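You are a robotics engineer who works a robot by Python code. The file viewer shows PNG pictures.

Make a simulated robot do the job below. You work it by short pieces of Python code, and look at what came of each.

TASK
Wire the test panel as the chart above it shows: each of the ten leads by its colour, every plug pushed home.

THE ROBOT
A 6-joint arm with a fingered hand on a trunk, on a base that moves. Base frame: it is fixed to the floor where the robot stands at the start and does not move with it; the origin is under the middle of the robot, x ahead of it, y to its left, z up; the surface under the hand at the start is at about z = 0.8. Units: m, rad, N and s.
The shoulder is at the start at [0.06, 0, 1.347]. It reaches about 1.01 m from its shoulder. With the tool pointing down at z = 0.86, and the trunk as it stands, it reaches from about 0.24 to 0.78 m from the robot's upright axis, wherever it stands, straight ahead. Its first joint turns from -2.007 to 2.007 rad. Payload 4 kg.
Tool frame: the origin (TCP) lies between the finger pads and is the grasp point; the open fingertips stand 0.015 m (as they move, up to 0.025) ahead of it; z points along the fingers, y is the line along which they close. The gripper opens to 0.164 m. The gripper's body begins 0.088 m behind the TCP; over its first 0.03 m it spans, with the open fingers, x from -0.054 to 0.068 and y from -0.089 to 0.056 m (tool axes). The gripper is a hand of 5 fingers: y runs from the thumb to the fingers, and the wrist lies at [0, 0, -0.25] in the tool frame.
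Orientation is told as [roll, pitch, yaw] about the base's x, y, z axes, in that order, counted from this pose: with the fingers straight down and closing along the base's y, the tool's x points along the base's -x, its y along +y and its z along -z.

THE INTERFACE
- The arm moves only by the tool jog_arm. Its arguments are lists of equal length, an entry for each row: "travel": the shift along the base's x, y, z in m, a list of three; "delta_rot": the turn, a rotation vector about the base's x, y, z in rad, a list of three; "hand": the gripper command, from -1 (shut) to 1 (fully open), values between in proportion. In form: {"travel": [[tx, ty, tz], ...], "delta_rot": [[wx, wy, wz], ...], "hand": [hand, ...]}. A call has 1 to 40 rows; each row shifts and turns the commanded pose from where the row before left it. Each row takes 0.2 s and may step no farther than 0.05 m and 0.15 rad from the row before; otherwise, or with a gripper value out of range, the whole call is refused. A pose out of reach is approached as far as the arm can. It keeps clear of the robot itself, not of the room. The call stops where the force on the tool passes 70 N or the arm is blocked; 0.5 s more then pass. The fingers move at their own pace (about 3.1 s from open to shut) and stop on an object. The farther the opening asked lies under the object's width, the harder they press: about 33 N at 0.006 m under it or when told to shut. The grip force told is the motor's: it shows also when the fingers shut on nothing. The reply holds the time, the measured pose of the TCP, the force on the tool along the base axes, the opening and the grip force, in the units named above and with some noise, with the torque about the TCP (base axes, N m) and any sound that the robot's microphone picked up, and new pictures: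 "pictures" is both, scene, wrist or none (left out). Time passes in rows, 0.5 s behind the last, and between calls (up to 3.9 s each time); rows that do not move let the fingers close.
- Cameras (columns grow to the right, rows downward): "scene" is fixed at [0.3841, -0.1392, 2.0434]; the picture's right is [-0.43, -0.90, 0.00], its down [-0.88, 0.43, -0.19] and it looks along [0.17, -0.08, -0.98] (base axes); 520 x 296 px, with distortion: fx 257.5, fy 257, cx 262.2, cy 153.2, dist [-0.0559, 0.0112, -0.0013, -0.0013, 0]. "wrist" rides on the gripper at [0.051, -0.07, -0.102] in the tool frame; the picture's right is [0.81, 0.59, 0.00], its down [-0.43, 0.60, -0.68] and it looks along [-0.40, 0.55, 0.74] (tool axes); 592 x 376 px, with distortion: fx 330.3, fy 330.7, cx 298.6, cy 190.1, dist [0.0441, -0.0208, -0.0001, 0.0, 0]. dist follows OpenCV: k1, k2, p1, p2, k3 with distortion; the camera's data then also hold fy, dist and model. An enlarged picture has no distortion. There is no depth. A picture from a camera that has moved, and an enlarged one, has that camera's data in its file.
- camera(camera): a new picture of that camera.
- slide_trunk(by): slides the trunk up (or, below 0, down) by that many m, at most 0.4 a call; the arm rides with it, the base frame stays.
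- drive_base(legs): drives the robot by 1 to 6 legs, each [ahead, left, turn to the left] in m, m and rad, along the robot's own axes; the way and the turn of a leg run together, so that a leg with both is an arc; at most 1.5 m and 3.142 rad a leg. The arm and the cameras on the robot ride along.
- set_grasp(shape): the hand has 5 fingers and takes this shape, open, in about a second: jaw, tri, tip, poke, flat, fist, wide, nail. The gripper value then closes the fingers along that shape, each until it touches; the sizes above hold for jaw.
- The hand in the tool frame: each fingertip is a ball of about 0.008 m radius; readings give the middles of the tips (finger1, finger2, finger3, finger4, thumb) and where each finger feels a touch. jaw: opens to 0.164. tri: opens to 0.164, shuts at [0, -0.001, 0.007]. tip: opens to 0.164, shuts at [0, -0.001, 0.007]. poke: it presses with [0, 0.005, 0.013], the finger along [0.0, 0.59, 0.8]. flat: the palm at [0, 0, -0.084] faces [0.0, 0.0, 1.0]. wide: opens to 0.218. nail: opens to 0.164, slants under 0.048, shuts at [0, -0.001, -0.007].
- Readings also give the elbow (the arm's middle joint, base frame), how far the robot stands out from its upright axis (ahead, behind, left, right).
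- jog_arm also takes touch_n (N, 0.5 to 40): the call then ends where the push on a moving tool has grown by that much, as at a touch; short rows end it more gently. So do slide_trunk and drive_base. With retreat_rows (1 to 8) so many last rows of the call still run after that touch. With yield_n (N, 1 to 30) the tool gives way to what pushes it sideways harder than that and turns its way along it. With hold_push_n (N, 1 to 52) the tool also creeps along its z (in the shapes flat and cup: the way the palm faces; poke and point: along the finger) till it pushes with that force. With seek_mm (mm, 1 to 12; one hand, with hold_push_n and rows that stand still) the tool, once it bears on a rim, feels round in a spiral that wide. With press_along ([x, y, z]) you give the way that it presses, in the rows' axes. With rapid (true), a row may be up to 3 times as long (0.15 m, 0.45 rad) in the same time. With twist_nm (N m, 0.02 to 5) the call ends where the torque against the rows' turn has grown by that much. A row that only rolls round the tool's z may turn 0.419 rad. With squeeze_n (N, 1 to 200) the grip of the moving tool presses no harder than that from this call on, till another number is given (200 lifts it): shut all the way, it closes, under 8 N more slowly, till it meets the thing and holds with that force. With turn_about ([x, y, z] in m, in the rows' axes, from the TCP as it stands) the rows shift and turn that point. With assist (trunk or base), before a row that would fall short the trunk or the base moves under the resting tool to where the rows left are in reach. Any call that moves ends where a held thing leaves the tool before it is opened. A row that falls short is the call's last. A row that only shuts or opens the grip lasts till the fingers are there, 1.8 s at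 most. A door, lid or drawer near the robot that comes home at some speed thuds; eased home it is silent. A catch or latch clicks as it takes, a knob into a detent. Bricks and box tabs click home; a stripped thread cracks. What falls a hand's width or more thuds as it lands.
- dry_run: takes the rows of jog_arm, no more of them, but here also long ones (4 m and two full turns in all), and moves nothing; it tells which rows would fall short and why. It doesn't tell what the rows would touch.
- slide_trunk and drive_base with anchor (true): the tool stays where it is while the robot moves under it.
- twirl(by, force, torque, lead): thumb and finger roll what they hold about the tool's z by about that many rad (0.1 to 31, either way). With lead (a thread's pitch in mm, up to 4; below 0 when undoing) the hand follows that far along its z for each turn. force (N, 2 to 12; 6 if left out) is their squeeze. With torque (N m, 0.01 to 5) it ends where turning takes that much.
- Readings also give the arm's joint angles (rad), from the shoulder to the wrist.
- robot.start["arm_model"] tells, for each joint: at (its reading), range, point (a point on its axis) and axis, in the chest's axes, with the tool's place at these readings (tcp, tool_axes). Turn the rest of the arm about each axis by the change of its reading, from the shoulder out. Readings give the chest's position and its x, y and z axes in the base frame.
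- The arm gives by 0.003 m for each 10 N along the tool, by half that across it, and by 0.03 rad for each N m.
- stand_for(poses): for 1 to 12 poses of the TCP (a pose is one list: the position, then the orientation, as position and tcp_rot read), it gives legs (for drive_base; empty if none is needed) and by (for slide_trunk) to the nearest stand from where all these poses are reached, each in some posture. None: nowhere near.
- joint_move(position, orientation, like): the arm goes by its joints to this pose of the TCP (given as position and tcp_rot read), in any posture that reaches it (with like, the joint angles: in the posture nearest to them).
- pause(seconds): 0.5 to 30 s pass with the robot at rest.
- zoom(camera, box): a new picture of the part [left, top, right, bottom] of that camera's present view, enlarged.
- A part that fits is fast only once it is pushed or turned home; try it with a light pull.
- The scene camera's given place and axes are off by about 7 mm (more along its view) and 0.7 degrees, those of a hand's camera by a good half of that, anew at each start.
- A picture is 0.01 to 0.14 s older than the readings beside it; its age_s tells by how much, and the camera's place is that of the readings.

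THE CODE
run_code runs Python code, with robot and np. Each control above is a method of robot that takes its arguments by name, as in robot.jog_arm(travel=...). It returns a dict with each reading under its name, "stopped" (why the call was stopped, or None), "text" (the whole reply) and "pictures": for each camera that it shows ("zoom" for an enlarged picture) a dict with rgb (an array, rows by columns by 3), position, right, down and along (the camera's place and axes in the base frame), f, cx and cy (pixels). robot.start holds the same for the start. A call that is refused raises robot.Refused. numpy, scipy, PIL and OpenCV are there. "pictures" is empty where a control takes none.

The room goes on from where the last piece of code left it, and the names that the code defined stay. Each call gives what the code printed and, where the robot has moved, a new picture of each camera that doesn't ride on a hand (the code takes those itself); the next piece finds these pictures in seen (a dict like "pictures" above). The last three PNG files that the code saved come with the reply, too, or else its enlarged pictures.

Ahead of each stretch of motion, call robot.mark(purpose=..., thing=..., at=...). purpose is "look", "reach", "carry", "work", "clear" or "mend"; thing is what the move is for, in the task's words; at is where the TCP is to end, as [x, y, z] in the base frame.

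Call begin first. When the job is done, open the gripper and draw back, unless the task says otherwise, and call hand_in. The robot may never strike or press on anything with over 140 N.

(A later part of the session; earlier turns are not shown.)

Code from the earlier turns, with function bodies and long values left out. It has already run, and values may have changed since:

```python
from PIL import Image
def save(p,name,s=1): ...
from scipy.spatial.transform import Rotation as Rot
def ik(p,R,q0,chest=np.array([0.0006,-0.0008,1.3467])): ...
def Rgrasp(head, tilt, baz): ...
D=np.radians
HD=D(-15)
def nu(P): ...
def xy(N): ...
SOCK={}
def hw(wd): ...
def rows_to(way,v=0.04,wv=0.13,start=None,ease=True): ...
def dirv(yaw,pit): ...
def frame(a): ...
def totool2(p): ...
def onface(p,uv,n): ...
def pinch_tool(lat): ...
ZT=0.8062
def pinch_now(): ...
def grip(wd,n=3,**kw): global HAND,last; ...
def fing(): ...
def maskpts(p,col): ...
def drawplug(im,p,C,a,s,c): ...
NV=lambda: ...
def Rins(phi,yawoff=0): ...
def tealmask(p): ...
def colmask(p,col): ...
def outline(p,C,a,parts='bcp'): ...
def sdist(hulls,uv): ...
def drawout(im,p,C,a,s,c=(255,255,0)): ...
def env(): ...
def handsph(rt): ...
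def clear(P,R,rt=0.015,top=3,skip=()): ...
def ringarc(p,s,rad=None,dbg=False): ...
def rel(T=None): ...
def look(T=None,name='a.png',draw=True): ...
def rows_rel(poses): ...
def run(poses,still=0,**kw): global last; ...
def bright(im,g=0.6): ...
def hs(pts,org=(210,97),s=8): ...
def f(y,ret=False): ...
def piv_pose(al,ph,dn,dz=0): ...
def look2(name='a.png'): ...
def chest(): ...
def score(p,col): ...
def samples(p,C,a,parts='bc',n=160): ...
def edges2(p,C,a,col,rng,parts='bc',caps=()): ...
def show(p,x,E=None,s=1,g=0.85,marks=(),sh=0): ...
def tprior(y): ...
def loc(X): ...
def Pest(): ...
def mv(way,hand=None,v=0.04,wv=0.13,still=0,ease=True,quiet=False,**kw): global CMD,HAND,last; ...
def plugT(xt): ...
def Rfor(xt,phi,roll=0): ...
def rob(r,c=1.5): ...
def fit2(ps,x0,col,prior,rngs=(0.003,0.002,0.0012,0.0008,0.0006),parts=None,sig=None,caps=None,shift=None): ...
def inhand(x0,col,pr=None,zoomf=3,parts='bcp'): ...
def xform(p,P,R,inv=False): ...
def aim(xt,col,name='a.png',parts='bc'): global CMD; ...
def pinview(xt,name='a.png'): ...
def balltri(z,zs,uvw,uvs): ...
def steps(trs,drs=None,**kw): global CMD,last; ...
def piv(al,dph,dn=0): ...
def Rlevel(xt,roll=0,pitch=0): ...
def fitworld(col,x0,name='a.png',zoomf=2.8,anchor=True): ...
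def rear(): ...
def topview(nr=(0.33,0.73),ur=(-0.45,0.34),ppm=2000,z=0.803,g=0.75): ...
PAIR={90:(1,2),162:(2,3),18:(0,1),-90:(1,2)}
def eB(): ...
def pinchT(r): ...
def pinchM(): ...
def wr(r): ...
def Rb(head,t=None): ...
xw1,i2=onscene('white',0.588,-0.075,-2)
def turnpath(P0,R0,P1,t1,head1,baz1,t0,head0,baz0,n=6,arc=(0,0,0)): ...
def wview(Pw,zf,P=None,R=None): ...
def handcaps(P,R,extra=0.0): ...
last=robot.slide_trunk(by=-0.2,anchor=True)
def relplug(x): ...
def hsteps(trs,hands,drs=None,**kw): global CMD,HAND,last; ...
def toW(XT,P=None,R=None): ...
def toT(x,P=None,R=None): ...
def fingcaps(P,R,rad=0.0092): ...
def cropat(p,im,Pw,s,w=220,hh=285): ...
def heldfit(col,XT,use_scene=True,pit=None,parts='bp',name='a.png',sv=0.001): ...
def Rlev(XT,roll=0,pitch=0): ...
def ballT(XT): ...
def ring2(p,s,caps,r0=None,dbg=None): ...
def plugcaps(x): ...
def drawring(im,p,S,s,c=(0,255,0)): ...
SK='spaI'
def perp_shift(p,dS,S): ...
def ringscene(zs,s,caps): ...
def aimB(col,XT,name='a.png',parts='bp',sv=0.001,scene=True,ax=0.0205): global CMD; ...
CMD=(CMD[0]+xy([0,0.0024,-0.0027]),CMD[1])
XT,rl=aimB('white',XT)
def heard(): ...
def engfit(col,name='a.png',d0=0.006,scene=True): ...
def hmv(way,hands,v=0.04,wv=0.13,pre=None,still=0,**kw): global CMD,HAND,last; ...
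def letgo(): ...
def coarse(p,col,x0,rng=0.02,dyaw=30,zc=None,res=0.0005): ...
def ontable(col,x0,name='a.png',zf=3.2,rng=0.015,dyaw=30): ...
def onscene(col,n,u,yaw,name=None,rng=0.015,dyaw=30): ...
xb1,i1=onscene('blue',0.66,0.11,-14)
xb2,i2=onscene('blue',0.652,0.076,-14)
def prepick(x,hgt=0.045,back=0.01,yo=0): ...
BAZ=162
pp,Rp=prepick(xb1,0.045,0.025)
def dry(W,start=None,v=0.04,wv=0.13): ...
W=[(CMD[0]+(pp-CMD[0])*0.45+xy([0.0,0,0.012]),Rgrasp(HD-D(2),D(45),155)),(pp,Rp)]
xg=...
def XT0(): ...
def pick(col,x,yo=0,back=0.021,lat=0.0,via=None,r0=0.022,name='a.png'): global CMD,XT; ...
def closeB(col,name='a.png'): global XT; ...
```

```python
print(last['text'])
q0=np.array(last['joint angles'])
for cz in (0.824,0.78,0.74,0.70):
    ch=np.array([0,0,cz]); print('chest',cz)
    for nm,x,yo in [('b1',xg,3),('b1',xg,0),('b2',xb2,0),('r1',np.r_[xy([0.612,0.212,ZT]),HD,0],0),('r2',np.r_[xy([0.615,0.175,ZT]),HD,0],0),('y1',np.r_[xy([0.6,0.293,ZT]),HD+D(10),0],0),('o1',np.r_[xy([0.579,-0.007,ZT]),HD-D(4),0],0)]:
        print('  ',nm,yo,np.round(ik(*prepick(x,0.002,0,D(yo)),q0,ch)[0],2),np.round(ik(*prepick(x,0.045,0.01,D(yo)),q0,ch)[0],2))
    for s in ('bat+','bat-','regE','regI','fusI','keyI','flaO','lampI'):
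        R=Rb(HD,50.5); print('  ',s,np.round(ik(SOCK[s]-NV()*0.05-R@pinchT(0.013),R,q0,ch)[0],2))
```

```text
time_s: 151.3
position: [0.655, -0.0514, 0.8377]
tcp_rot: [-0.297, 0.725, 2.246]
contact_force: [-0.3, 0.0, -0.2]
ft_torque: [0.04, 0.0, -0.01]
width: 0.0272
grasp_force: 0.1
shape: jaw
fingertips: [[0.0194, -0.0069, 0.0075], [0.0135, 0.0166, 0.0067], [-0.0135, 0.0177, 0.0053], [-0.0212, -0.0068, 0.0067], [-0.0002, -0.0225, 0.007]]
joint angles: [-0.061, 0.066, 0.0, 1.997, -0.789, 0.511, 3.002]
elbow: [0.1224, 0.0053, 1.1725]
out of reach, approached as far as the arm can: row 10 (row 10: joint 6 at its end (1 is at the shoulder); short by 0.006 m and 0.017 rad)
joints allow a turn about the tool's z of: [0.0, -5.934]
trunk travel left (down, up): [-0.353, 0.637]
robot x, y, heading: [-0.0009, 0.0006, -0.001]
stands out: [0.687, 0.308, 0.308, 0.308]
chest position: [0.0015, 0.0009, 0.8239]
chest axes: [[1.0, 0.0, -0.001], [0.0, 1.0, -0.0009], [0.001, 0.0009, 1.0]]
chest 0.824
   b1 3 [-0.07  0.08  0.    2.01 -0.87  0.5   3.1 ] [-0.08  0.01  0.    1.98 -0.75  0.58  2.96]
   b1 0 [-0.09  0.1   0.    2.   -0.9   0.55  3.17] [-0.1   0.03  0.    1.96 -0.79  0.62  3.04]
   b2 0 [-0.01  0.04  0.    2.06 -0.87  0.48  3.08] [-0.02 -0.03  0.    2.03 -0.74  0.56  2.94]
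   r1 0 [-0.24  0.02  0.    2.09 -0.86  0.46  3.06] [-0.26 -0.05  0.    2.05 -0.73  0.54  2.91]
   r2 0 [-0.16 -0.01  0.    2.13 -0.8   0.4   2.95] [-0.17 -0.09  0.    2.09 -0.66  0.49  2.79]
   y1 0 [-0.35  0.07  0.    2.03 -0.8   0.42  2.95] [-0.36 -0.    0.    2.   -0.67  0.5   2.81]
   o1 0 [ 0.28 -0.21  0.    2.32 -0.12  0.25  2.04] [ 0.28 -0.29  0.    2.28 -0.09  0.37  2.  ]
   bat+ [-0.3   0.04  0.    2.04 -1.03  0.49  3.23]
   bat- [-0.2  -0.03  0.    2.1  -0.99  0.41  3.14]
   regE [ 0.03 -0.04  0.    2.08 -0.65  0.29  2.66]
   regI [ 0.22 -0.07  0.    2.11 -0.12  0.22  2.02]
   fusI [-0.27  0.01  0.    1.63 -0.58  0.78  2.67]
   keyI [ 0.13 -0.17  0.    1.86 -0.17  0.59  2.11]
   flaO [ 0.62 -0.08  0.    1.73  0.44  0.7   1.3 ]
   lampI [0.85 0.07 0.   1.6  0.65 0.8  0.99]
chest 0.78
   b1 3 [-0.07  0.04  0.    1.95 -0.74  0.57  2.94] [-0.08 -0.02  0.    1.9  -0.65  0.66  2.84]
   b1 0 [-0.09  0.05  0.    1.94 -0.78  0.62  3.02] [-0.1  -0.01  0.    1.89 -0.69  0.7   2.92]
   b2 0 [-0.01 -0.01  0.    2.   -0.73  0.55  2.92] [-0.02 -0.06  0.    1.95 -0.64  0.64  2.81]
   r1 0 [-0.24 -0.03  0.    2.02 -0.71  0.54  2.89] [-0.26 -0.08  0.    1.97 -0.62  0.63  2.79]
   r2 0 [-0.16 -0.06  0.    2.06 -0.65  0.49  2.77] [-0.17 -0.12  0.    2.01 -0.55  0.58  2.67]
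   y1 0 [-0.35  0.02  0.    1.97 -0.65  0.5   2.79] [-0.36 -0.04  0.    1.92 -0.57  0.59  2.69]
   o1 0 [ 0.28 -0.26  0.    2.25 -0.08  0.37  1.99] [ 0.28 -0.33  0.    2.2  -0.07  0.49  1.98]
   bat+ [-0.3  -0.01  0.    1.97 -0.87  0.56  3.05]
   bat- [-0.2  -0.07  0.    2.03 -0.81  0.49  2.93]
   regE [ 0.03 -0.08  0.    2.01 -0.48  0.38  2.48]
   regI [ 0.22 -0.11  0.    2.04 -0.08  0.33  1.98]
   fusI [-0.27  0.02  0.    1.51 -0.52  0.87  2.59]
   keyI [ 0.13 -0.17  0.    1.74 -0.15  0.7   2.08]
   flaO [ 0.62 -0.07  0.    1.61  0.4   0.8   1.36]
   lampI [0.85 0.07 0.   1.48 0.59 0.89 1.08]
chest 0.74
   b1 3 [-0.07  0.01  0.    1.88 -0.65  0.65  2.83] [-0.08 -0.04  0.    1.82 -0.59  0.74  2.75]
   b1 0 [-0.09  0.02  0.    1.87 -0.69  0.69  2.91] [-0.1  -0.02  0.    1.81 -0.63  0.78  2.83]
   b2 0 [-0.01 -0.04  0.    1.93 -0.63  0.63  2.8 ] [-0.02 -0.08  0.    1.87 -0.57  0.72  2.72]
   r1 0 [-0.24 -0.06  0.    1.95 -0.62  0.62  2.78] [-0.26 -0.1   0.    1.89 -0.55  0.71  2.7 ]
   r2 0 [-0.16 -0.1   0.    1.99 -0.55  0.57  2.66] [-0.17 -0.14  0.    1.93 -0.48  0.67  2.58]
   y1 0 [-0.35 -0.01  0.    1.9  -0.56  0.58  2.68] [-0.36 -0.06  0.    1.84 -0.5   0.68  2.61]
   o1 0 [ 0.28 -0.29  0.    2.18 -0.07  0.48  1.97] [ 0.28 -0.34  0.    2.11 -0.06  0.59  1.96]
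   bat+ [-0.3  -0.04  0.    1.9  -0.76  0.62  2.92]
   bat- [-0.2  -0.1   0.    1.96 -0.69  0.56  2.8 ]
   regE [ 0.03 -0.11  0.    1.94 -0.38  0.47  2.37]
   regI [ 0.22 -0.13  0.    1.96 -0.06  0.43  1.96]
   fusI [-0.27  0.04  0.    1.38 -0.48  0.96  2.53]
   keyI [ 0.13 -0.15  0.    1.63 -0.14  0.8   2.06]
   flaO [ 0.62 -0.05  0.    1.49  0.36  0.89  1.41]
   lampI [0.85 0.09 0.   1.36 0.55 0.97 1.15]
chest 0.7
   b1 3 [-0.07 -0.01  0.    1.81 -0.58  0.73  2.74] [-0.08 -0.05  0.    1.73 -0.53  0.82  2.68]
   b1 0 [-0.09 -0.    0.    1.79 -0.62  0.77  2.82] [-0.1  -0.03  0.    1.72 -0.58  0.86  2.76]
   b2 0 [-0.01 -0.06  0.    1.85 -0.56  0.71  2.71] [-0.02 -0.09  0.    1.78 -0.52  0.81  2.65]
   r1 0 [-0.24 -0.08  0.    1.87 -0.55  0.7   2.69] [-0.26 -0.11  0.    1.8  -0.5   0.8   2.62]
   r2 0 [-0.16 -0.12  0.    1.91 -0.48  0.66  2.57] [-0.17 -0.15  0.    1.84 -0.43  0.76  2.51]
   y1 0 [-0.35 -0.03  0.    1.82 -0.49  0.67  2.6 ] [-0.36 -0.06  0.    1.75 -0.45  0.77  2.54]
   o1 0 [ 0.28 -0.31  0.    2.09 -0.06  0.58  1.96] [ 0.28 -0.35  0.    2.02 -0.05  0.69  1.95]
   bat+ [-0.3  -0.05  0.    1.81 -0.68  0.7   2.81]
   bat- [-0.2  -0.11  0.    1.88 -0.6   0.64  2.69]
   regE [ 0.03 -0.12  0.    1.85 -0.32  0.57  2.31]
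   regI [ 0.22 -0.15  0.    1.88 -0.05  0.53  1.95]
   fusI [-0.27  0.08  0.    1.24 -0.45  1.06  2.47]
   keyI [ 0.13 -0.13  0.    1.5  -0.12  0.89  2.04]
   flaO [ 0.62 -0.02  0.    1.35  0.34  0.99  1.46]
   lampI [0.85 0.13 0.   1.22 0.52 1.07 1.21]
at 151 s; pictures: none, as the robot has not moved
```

```python
def qtab(ch):
    print('chest',np.round(nu(ch),3))
    for nm,n_,u_,yw,bz in [('b1',.658,.11,-15,162),('r1',.612,.212,0,162),('y1',.6,.293,10,162),('o1',.579,-.007,-4,162),('w1',.596,-.066,0,162),('p2',.567,-.253,-18,162),('br',.578,-.37,0,162),('vF',.556,.043,80,162),('vN',.521,.05,78,162),('kF',.498,-.297,-97,90),('kN',.463,-.29,-95,90),('kN',.463,-.29,-95,162)]:
        x=np.r_[xy([n_,u_,ZT]),HD+D(yw),0]; a=dirv(x[3],0); R=Rgrasp(x[3],D(45),bz); e=np.array([np.cos(D(bz)),np.sin(D(bz)),0]); P=x[:3]-a*0.021-R@(e*0.018+[0,0,0.007])
        qq=np.array([0.25-1.5*u_,0.1,0,2,0,0.6,1.9 if bz==162 else 3.1]); print('  ',nm,bz,np.round(ik(P,R,qq,ch)[0],2),np.round(ik(P+[0,0,0.05],R,qq,ch)[0][[1,5,6]],2))
    for s in ('bat+','bat-','regI','staP','coilI','fusI','keyI','lampE'):
        R=Rb(HD,50.5); print('  ',s,np.round(ik(SOCK[s]-NV()*0.03-R@pinchT(0.013),R,np.array([0.25-1.5*nu(SOCK[s])[1],0.1,0,2,0,0.6,1.9]),ch)[0],2))
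qtab(np.array([-0.09,0.023,0.824])); qtab(np.array([-0.13,0.033,0.824]))
s=robot.camera(camera='scene')['pictures']['scene']; save(s,'a.png',3)
```

```text
chest [-0.093 -0.     0.824]
   b1 162 [-0.02  0.33  0.    1.7  -0.78  0.54  2.99] [0.29 0.62 2.85]
   r1 162 [-0.16  0.25  0.    1.82 -0.72  0.44  2.85] [0.2  0.53 2.7 ]
   y1 162 [-0.25  0.28  0.    1.77 -0.62  0.4   2.7 ] [0.23 0.5  2.56]
   o1 162 [ 0.27  0.05  0.    2.06 -0.14  0.25  2.06] [0.   0.37 2.01]
   w1 162 [0.43 0.12 0.   1.98 0.45 0.3  1.32] [0.07 0.41 1.45]
   p2 162 [0.71 0.17 0.   1.91 0.36 0.3  1.43] [0.13 0.41 1.54]
   br 162 [0.99 0.44 0.   1.54 0.83 0.7  0.62] [0.41 0.78 0.74]
   vF 162 [ 0.53  0.47  0.    1.5   0.8   1.36 -0.04] [0.43 1.44 0.04]
   vN 162 [ 0.54  0.35  0.    1.67  0.82  1.31 -0.06] [0.31 1.38 0.02]
   kF 90 [ 0.47  0.44  0.    1.55 -0.85  1.22  4.95] [0.4  1.29 4.87]
   kN 90 [ 0.47  0.32  0.    1.71 -0.87  1.16  4.97] [0.28 1.23 4.88]
   kN 162 [ 0.47  0.32  0.    1.71 -0.87  1.16  3.71] [0.28 1.23 3.62]
   bat+ [-0.19  0.3   0.    1.71 -0.86  0.45  2.98]
   bat- [-0.1   0.25  0.    1.77 -0.8   0.38  2.88]
   regI [ 0.22  0.23  0.    1.76 -0.07  0.27  1.97]
   staP [0.46 0.27 0.   1.74 0.57 0.3  1.19]
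   coilI [0.81 0.48 0.   1.42 0.8  0.6  0.8 ]
   fusI [-0.17  0.31  0.    1.26 -0.46  0.79  2.49]
   keyI [ 0.15  0.14  0.    1.51 -0.13  0.61  2.05]
   lampE [0.8  0.44 0.   1.11 0.56 0.87 1.13]
chest [-0.134 -0.     0.824]
   b1 162 [-0.01  0.44  0.    1.55 -0.72  0.56  2.91] [0.4  0.65 2.79]
   r1 162 [-0.13  0.35  0.    1.68 -0.64  0.45  2.75] [0.3  0.54 2.62]
   y1 162 [-0.21  0.38  0.    1.64 -0.52  0.42  2.58] [0.33 0.52 2.47]
   o1 162 [ 0.27  0.16  0.    1.92 -0.13  0.27  2.05] [0.11 0.39 2.01]
   w1 162 [0.42 0.22 0.   1.85 0.39 0.32 1.4 ] [0.18 0.43 1.51]
   p2 162 [0.68 0.27 0.   1.78 0.25 0.32 1.57] [0.23 0.43 1.64]
   br 162 [0.94 0.53 0.   1.41 0.77 0.7  0.72] [0.5  0.79 0.83]
   vF 162 [0.51 0.58 0.   1.33 0.8  1.39 0.01] [0.55 1.47 0.09]
   vN 162 [ 0.51  0.46  0.    1.52  0.82  1.33 -0.01] [0.42 1.4  0.07]
   kF 90 [ 0.45  0.55  0.    1.38 -0.83  1.27  4.91] [0.52 1.34 4.83]
   kN 90 [ 0.46  0.43  0.    1.56 -0.85  1.2   4.94] [0.39 1.27 4.85]
   kN 162 [ 0.46  0.43  0.    1.56 -0.85  1.2   3.68] [0.39 1.27 3.6 ]
   bat+ [-0.16  0.4   0.    1.56 -0.77  0.46  2.87]
   bat- [-0.08  0.36  0.    1.63 -0.71  0.39  2.77]
   regI [ 0.23  0.35  0.    1.6  -0.06  0.31  1.96]
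   staP [0.45 0.38 0.   1.59 0.48 0.33 1.3 ]
   coilI [0.77 0.59 0.   1.25 0.72 0.62 0.91]
   fusI [-0.14  0.44  0.    1.07 -0.41  0.83  2.43]
   keyI [ 0.16  0.27  0.    1.35 -0.12  0.64  2.03]
   lampE [0.77 0.58 0.   0.91 0.5  0.91 1.21]
at 151 s; pictures: a.png
```

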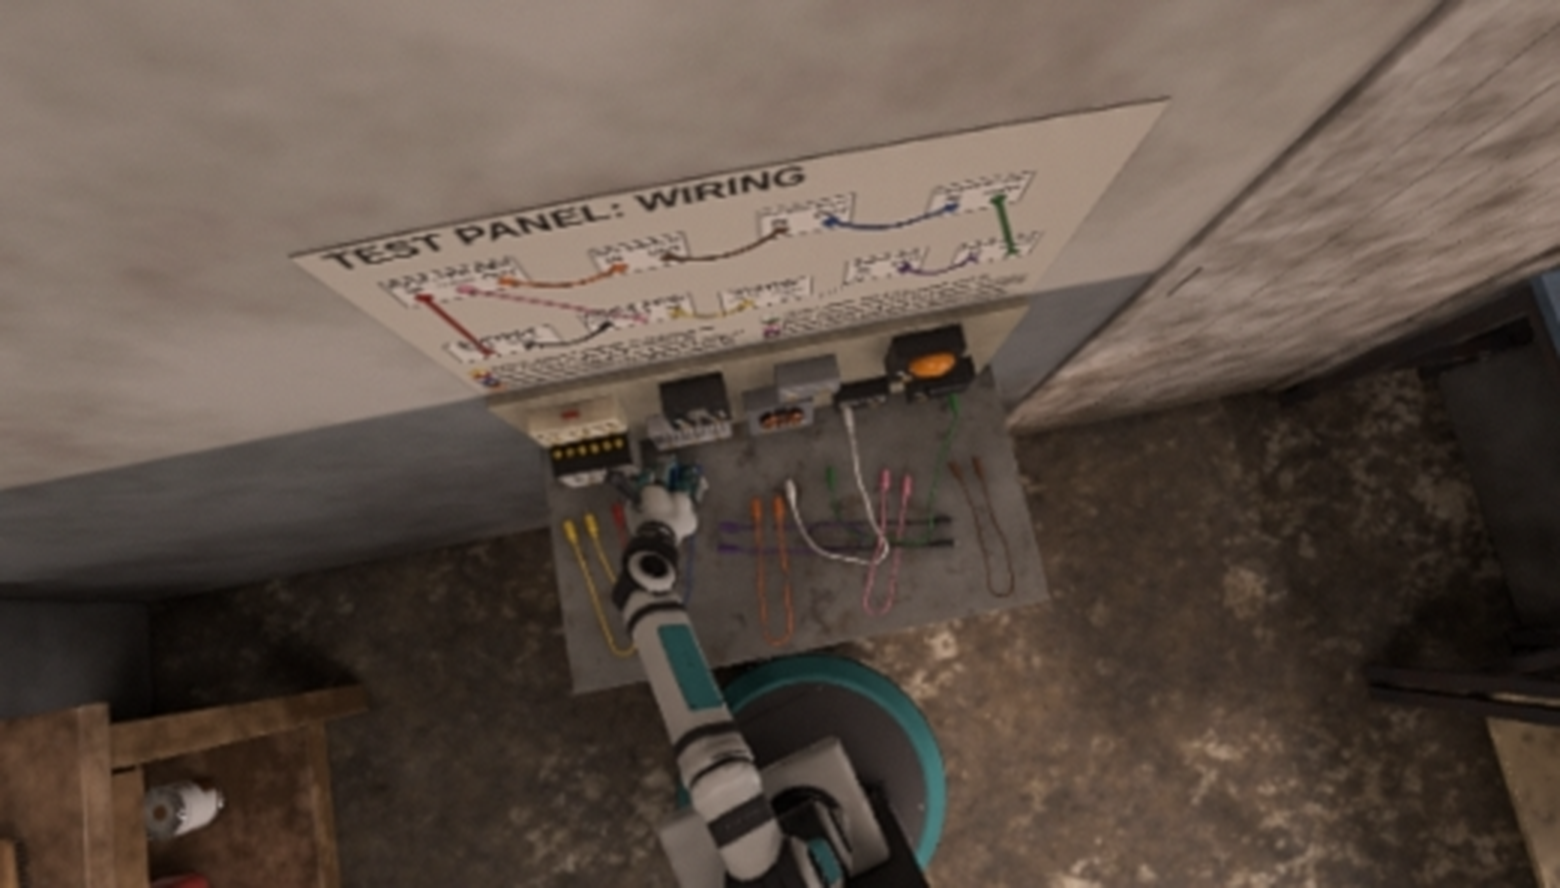

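```python
robot.mark(purpose='reach',thing='blue lead, first plug',at=list(prepick(xg,0.002,0)[0]))
last=robot.slide_trunk(by=-0.07,anchor=True); CMD=Pest(); print(nu(CMD[0]),last['joint angles'],last['chest position'],last['stopped'])
xg,im=ontable('blue',xg,'b.png',rng=0); print(relplug(xg))
def qok(W,lim=0.04):
    lo=np.array([-1.95,-0.29,-1,0.05,-2.86,-1.41,-3.0]); hi=np.array([1.95,2.7,1,2.56,2.86,1.41,3.0]); q=np.array(last['joint angles']); Q=[]
    for P,R in rows_to(W,0.03,0.1,start=CMD)[2]: q,e=ik(P,R,q,chest()); Q.append(q)
    Q=np.array(Q); ok=bool(((Q>lo+lim*np.array([1,0,1,1,1,1,1]))&(Q<hi-lim)).all())
    if not ok: print('JOINT LIMIT',np.round(Q.min(0),2),np.round(Q.max(0),2))
    return ok
def pick(col,x,yo=0,back=0.021,lat=0.0,via=None,r0=0.022,name='a.png'):
    global XT,CMD
    a=dirv(x[3],0); l=frame(a)[0]; R=Rb(x[3]+yo); pp=x[:3]-a*back+l*lat; pp[2]=0.8085; tcp=pp-R@pinchT(r0)
    if via is None: via=[np.array([0,0,0.016])-a*0.002] if CMD[0][2]-tcp[2]>0.02 else []
    W=[(tcp+v,R) for v in via]+[(tcp+[0,0,0.005],R)]
    if not qok(W+[(tcp-[0,0,0.005],R)]): return False
    tr,dr,ps=rows_to(W,0.005,0.05,start=CMD,ease=False); tr+=[[0,0,-0.0025]]*2+[[0,0,-0.002]]*3; dr+=[[0,0,0]]*5
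    hsteps(tr,[hw(wr(r0))]*len(tr),dr,touch_n=3.5)
    pz=(CMD[0]+CMD[1]@pinchM()); print('pinch z',round(pz[2],4),'rel',relplug(x))
    if not last['stopped'] or pz[2]>0.8112: print('NOT DOWN AS PLANNED'); return False
    return closeB(col,name)
ok=pick('blue',xg,D(1))
```

```text
[0.6445 0.1134 0.8377] [-0.061, 0.007, 0.0, 1.888, -0.621, 0.642, 2.805] [0.0007, 0.0002, 0.7577] None
blue nu [0.657  0.1102 0.8066] d [-0.5  0.1 -0.3] yaw -15.8 pitch -1.6 [43] 0.18 [0.1 0.2 0.4 0.6 1.5]
[-21.7  -0.6  14.1]
t 154.9 nu [0.6449 0.1145 0.8248] F [0.7 0.2 2.7] stop stopped in row 7: the force on the tool changed by as much as was asked; the commanded pose now lies on the row's line, as far along as the tool got
pinch z 0.8081 rel [-20.4   1.2   1.5]
t 156.0 nu [0.6453 0.1147 0.8224] F [ 0.1 -0.2  0.1] stop None
r [13.4 12.2 13.2 15.4 13.1] z [2.9 2.6 3.8 4.3 3.8] gap 14.3 w 0.0227 g 5.3 touch [None, None, [-0.0071, 0.0069, 0.0079], [-0.0135, 0.0001, 0.0116], None]
held: yaw -9.8 pitch -4.1 pinch [-18.8  -0.6   1.3] [38] 0.45 [0.2 0.4 0.7 0.4 1. ] [-0.  0. -0.]
at 156 s; pictures: scene, b.png, a.png
```

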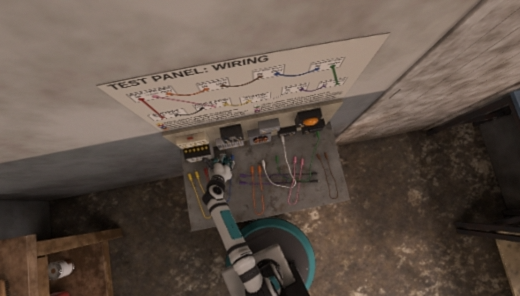

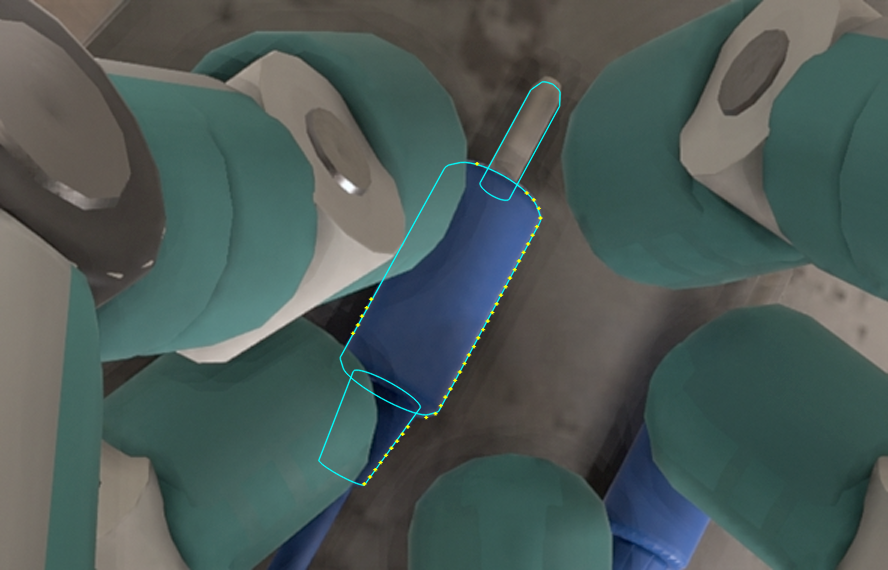

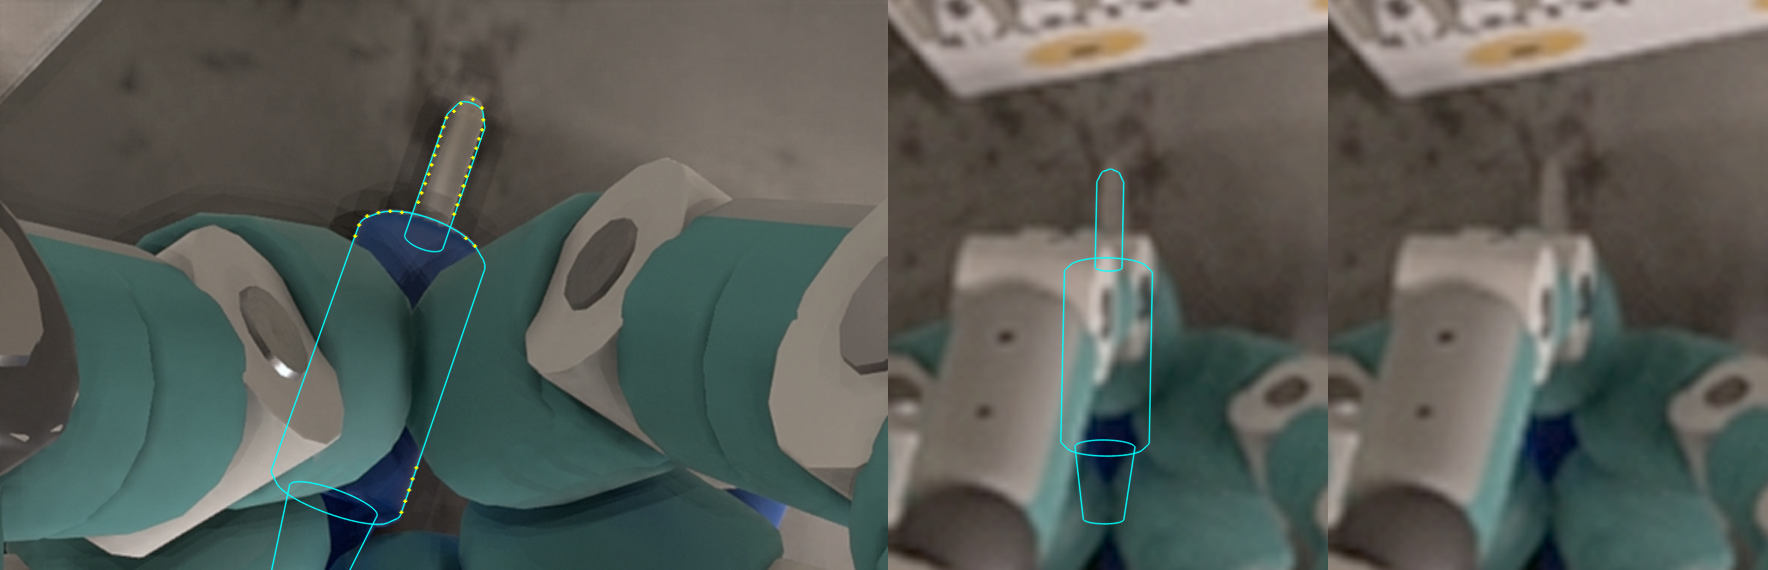

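```python
robot.mark(purpose='mend',thing='blue lead, first plug: pinch again farther back',at=list(CMD[0]-dirv(xg[3],0)*0.002))
a_=dirv(xg[3],0); h22=hw(wr(0.022))
hsteps([[0,0,0.003],np.array([0,0,0.003])-a_*0.002,[0,0,0]],[h22]*3); fing()
xg,im=ontable('blue',xg,'a.png',rng=0.008,dyaw=15); print(relplug(xg))
```

```text
t 157.0 nu [0.643  0.1149 0.8287] F [1.  0.1 1. ] stop None
r [21.4 21.6 21.  21.2 22.3] z [6.5 8.1 6.3 5.3 7.1] gap 26.5 w 0.0274 g 0.1 touch None
blue nu [0.6592 0.1121 0.8067] d [2.2 1.9 0. ] yaw -12.4 pitch -1.5 [44] 0.22 [0.1 0.2 0.4 0.6 1.5]
[-24.6  -0.4   5.5]
at 157 s; pictures: scene, a.png
```

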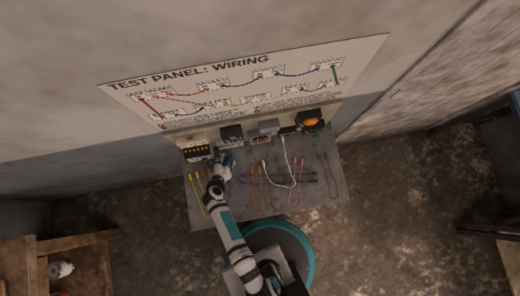

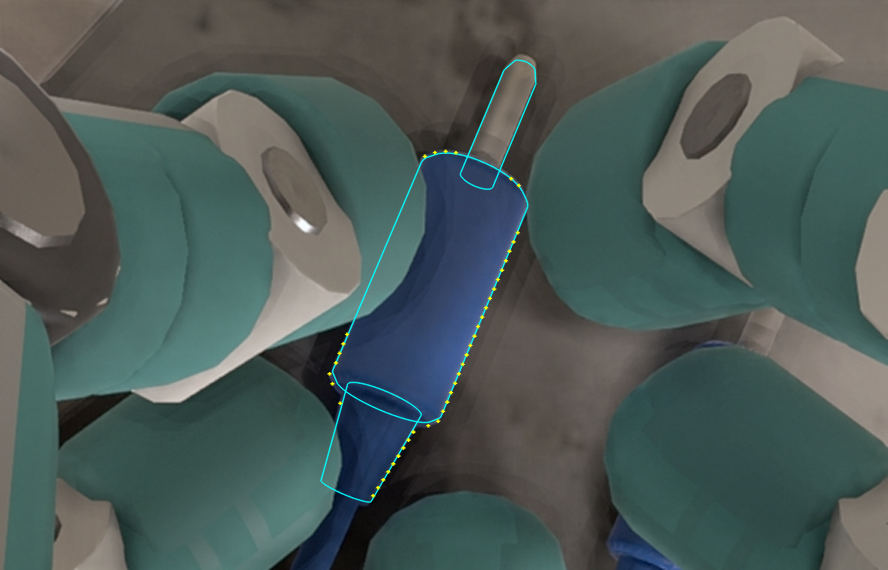

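```python
a_=dirv(xg[3],0); l_=frame(a_)[0]
hsteps([a_*0.001+l_*0.0003-[0,0,0.002]]+[[0,0,-0.0015]]*4,[h22]*5,touch_n=3.5); print(relplug(xg))
hsteps([[0,0,-0.0027]],[hw(wr(0.0175))]); fing(); print(relplug(xg))
x1,i1=ontable('blue',xg,None,rng=0); print(relplug(x1))
hsteps([[0,0,-0.0012],[0,0,0]],[hw(wr(0.0155))]*2); fing(); print(last['fingertips'])
XT=heldfit('blue',XT0(),False,name='a.png'); Image.fromarray(i1).save('b.png')
```

```text
t 158.6 nu [0.644  0.115  0.8252] F [ 1.1 -0.1  3.5] stop stopped in row 5: the force on the tool changed by as much as was asked; the commanded pose now lies on the row's line, as far along as the tool got
[-23.1   0.1   2.3]
t 160.0 nu [0.6432 0.1152 0.8235] F [ 0.8 -0.7  2.1] stop None
r [16.9 17.7 16.8 17.  18.3] z [6.1 6.5 7.2 7.2 6.4] gap 20.4 w 0.0193 g 0.0 touch [None, None, [-0.0172, 0.0163, 0.011], [-0.0229, -0.0023, 0.0119], None]
[-20.8  -0.3   2. ]
blue nu [0.6604 0.1107 0.8064] d [ 1.2 -1.3 -0.3] yaw -13.8 pitch -0.8 [19] 0.12 [0.1 0.2 0.4 0.8 1.7]
[-22.2   0.2   2.3]
t 160.9 nu [0.6441 0.1145 0.8211] F [ 0.6  0.5 -1. ] stop None
r [11.2 12.2 13.2 11.8 13.7] z [3.1 3.9 3.7 4.8 4.3] gap 13.4 w 0.0189 g 4.8 touch [None, None, [-0.0049, 0.008, 0.0058], [-0.0087, -0.0017, 0.0056], None]
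[[0.0106, -0.0037, 0.0031], [0.0072, 0.0099, 0.0039], [-0.0061, 0.0117, 0.0037], [-0.0105, -0.0054, 0.0048], [-0.0003, -0.0137, 0.0043]]
held: yaw -10.3 pitch 4.7 pinch [-19.9  -0.2   0. ] [32] 0.56 [0.3 0.5 1.  1.1 2.3] [ 0. -0. -0.]
at 161 s; pictures: scene, a.png, b.png
```

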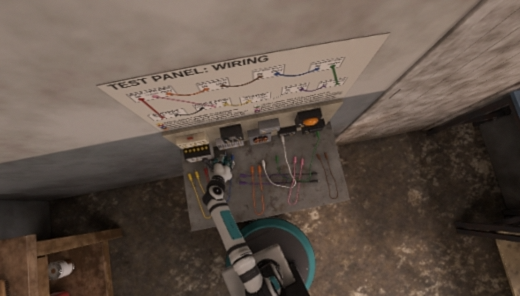

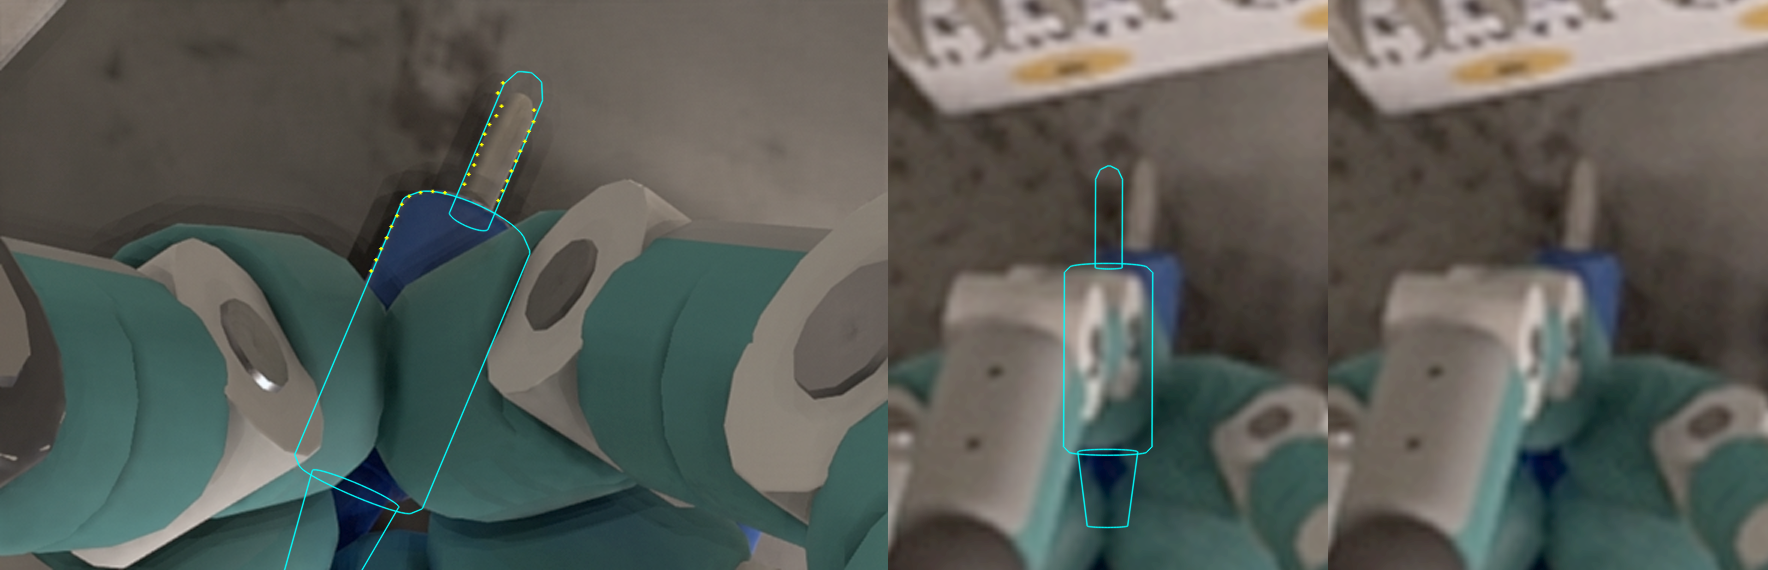

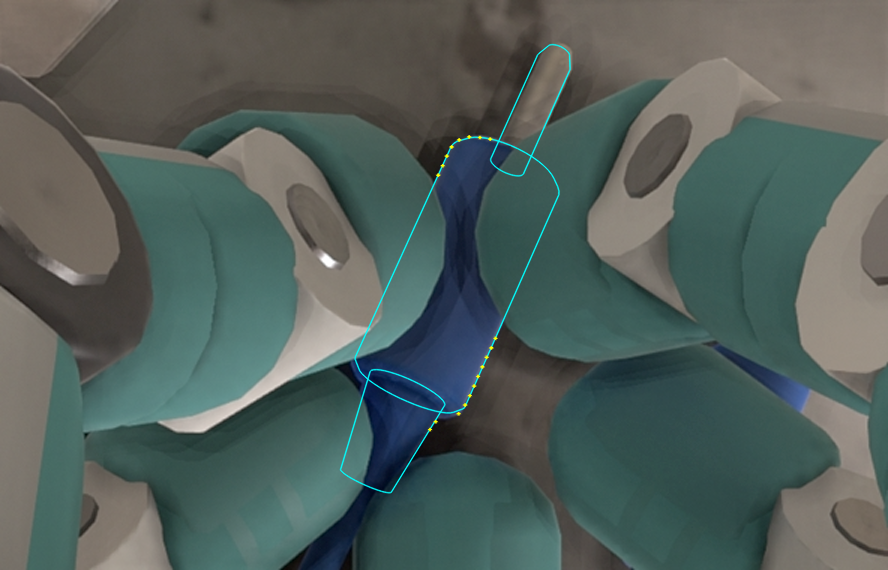

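```python
def fing():
    t=np.array(last['fingertips']); i,j=PAIR[BAZ]; tc=last.get('touch'); s=''
    if tc:
        e=eB(); f_=-e*0.7071+np.array([0,0,0.7071]); up_=-e*0.7071-np.array([0,0,0.7071]); l_=np.cross(up_,f_); m=(t[i]+t[j])/2
        s=' '.join('%d:%s'%(k+1,np.round(np.array([(np.array(c)-m)@f_,(np.array(c)-m)@l_,(np.array(c)-m)@up_])*1000,1)) for k,c in enumerate(tc) if c is not None)
    print('r',np.round(np.hypot(t[:,0],t[:,1])*1000,1),'z',np.round(t[:,2]*1000,1),'pair gap',round(np.linalg.norm(t[i]-t[j])*1000,1),'w',last['width'],'g',last['grasp_force'],'touch(fwd,left,up)',s)
def XT0(t=53):
    a=-eB()*np.cos(D(t))+np.array([0,0,np.sin(D(t))]); return np.r_[pinchM()+a*0.0205,a]
fing()
robot.mark(purpose='carry',thing='blue lead, first plug, to flasher OUT',at=list(SOCK['flaO']-NV()*0.05))
mv([(CMD[0]+[0,0,0.016]-NV()*0.004,CMD[1])],v=0.008); fing()
XT=heldfit('blue',XT0(56),True)
```

```text
r [11.2 12.2 13.2 11.8 13.7] z [3.1 3.9 3.7 4.8 4.3] pair gap 17.7 w 0.0189 g 4.8 touch(fwd,left,up) 3:[ 2.3 -5.7  0.1] 4:[ 1.7  4.7 -0.2]
t 162.2 nu [0.641  0.1156 0.8363] err [ 0.8  1.1 -0.9] F [-0.4  0.4 -0.1] stop None
r [11.4 11.8 12.7 11.8 13.8] z [5.  4.8 4.5 4.8 4.2] pair gap 17.1 w 0.0169 g 0.1 touch(fwd,left,up) 3:[ 2.3 -5.2 -0.1] 4:[ 1.2  6.7 -0.3]
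held: yaw -13.6 pitch -2.8 pinch [-21.7  -0.4   1.4] [38, 46] 0.35 [0.2 0.3 0.7 0.4 0.7] [ 0.2 -1.2 -0.1]
at 162 s; pictures: scene, a.png
```

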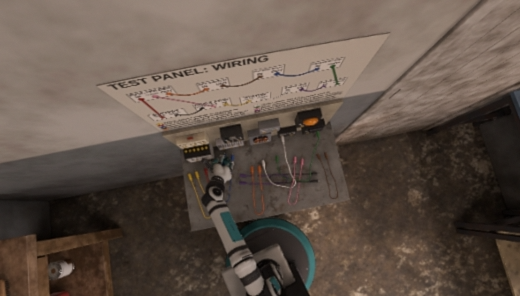

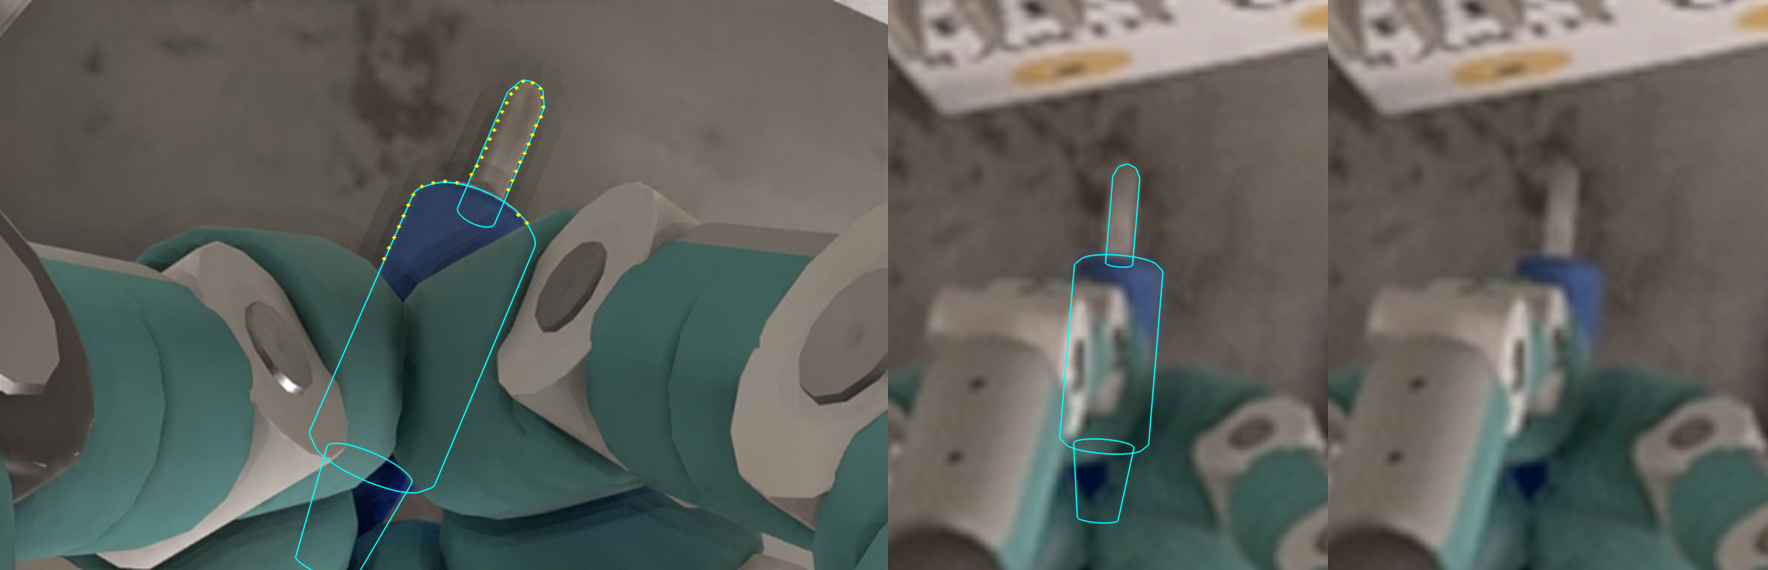

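```python
def carry(col,sk,via,stand=0.0088,v=0.03,roll=0,hand=None,**kw):
    global SK,XT,rl
    SK=sk; Ri=Rlev(XT,roll); tg=SOCK[SK]-NV()*stand-Ri@ballT(XT)
    S=Rot.from_matrix(Ri@CMD[1].T).as_rotvec(); pts=[CMD[0]]+[xy(p) for p in via]+[tg-NV()*0.018,tg]
    L=np.r_[0,np.cumsum(np.linalg.norm(np.diff(pts,axis=0),axis=1))]; W=[(p,Rot.from_rotvec(S*min(1,l/L[-2])).as_matrix()@CMD[1]) for p,l in zip(pts[1:],L[1:])]
    print('clear',min(clear(P,R,0.012,1)[0] for P,R in rows_to(W,0.02,0.1,start=CMD)[2][2:]),'home',clear(SOCK[SK]-NV()*0.030-Ri@pinchM(),Ri,0.0113,2))
    if not qok(W+[(tg+NV()*0.03,Ri)]): return False
    mv(W,hand=hand,v=v,wv=0.1,**kw); fing(); return not last['stopped']
ok=carry('blue','flaO',[(0.61,0.11,0.90),(0.60,0.04,0.99),(0.605,-0.10,1.025)],hand=hw(0.0115))
if ok: XT,rl=aimB('blue',XT)
```

```text
clear (30.1, 'bat', 'f5.1') home [(5.6, 'fla', 'f1.1'), (39.4, 'board', 'f1.1')]
t 165.8 nu [ 0.6331 -0.1353  1.0276] err [-1.5 -1.4  0.3] F [-0.  -0.3  0.5] stop None
r [13.5 13.4 13.8 13.2 14.1] z [6.  7.1 6.3 7.5 6.6] pair gap 16.2 w 0.012 g 0.1 touch(fwd,left,up) 
ring [ 0.  -0.5  0.2] 96 scene [-0.2  0.2 -0.1] 0.94 | ball rel [-10.4   0.1   1.4] yaw 0.6 pitch 3.9 pinch [-20.3  -0.1  -0.1] [7, 0] 0.44 [1.  0.8 1.3 1.2 2.8] sh [0. 0. 0.]
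at 166 s; pictures: scene, a.png
```

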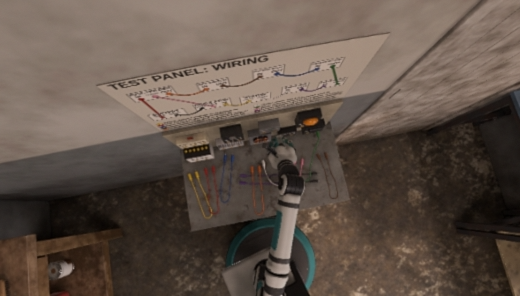

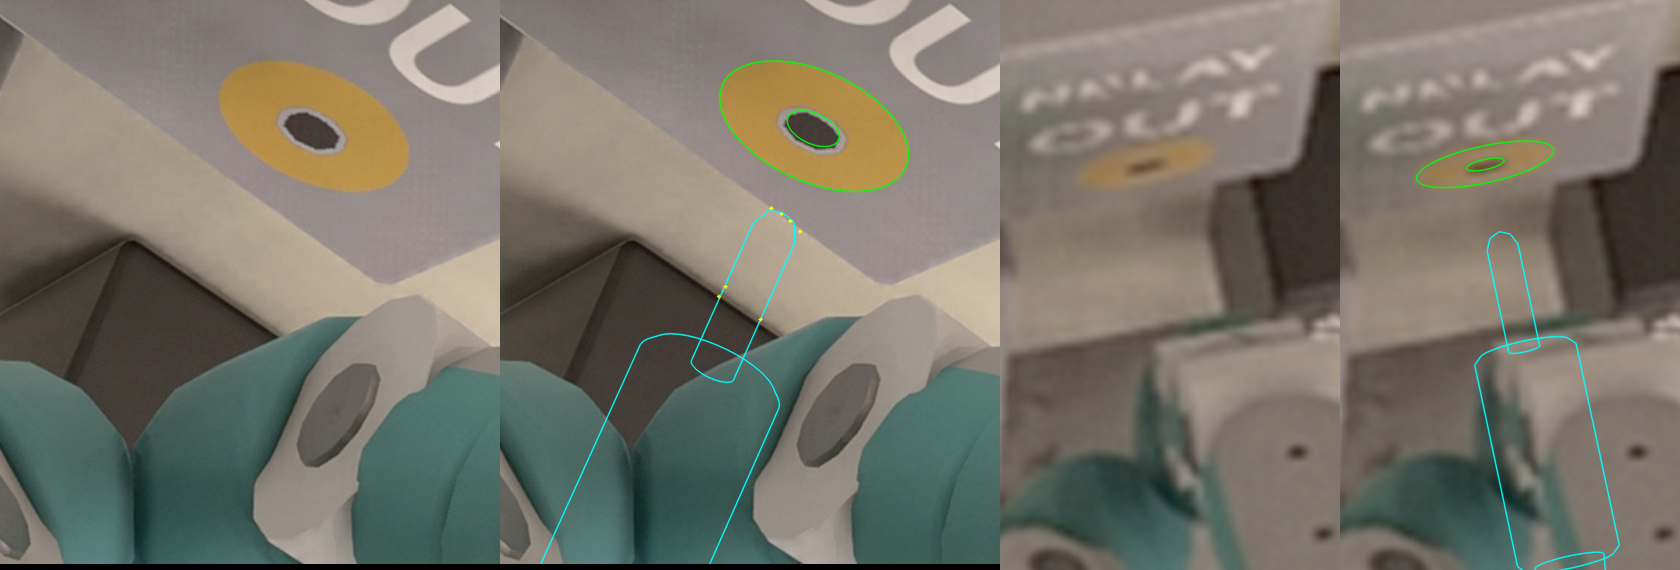

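```python
print(last['text'])
Image.fromarray(topview((0.36,0.73),(-0.15,0.32),3000)).save('a.png')
```

```text
time_s: 165.8
position: [0.5794, -0.2877, 1.0284]
tcp_rot: [-0.332, 0.787, 2.421]
contact_force: [-0.1, -0.3, 0.5]
ft_torque: [0.03, -0.02, 0.04]
width: 0.012
grasp_force: 0.1
shape: jaw
fingertips: [[0.0127, -0.0046, 0.006], [0.0081, 0.0107, 0.0071], [-0.008, 0.0112, 0.0063], [-0.0125, -0.0043, 0.0075], [0.0, -0.0141, 0.0066]]
joint angles: [0.614, -0.059, 0.0, 1.518, 0.328, 0.901, 1.44]
elbow: [0.0772, -0.0113, 1.1126]
joints allow a turn about the tool's z of: [1.571, -4.363]
trunk travel left (down, up): [-0.285, 0.705]
robot x, y, heading: [-0.0009, 0.0006, -0.001]
stands out: [0.607, 0.308, 0.308, 0.337]
chest position: [0.0004, -0.0002, 0.7577]
chest axes: [[1.0, 0.0, -0.0006], [0.0, 1.0, -0.0002], [0.0006, 0.0002, 1.0]]
at 166 s; pictures: a.png
```

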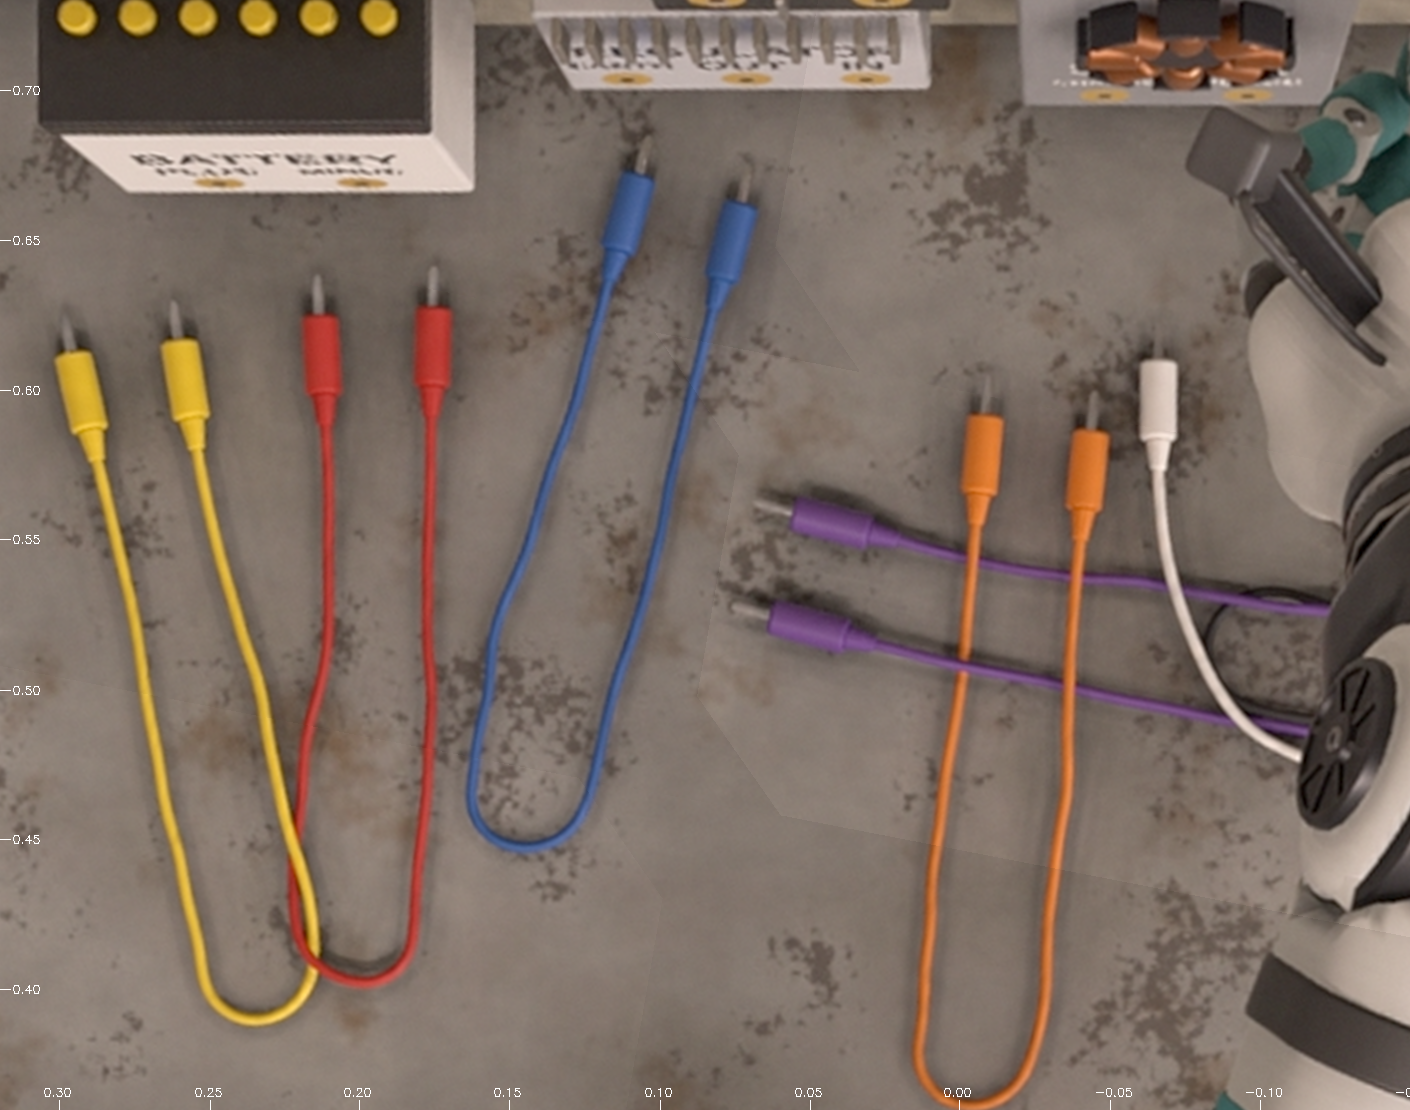

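```python
xb1,_=onscene('blue',0.658,0.11,-14)
pp,Rp=prepick(xb1,0.035,0.018)
W=[(xy([0.60,-0.10,1.015]),CMD[1]),(xy([0.595,0.06,0.91]),Rp),(pp,Rp)]
print(clear(pp,Rp,0.033))
if qok(W):
    robot.mark(purpose='mend',thing='blue lead, first plug, slipped back onto the table',at=list(prepick(xb1,0.002,0)[0]))
    hmv(W,[hw(0.05)],v=0.04,still=1)
    xg,im=ontable('blue',xb1,'b.png',rng=0)
def closeB(col,name='a.png',ask=0.010):
    hsteps([[0,0,-0.0027],[0,0,0],[0,0,-0.0012],[0,0,0]],[hw(wr(0.0175))]*2+[hw(ask)]*2,squeeze_n=5); fing()
    return held()
def held():
    t=last.get('touch'); i,j=PAIR[BAZ]; ok=bool(t and t[i] is not None and t[j] is not None and last['grasp_force']>2)
    if not ok: print('NO HOLD')
    return ok
def lift(col,d=(-0.004,0,0.016),name='a.png'):
    global XT
    mv([(CMD[0]+xy(d),CMD[1])],v=0.008); fing()
    if not held(): return False
    XT=heldfit(col,XT0(50),True,name=name); return True
ok=pick('blue',xg,D(1),back=0.0225)
if ok:
    robot.mark(purpose='carry',thing='blue lead, first plug, to flasher OUT',at=list(SOCK['flaO']-NV()*0.05))
    ok=lift('blue')
```

```text
blue nu [0.6583 0.1103 0.8065] yaw -15.6 [74] 0.39 [0.2 0.1 0.4 0.5 1.7]
[(5.4, 'bat', 'f5.0'), (14.5, 'fins', 'f1.1'), (25.2, 'reg', 'f1.1')]
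t 167.2 nu [ 0.5995 -0.0586  0.9876] err [ -28.3 -177.4  128.6] F [0.2 0.8 0.6] stop None [] q [0.412, -0.225, 0.0, 1.772, 0.075, 0.773, 1.782]
blue nu [0.6583 0.1103 0.8065] d [ 0.  0. -0.] yaw -15.6 pitch -1.1 [0] None [ 5.   5.   0.4 17.2  1.7]
t 174.0 nu [0.6297 0.0243 0.8859] F [-1.  -1.  -0.6] stop None
pinch z 0.8683 rel [-11.4 -92.   61.8]
NOT DOWN AS PLANNED
at 174 s; pictures: scene, b.png
```

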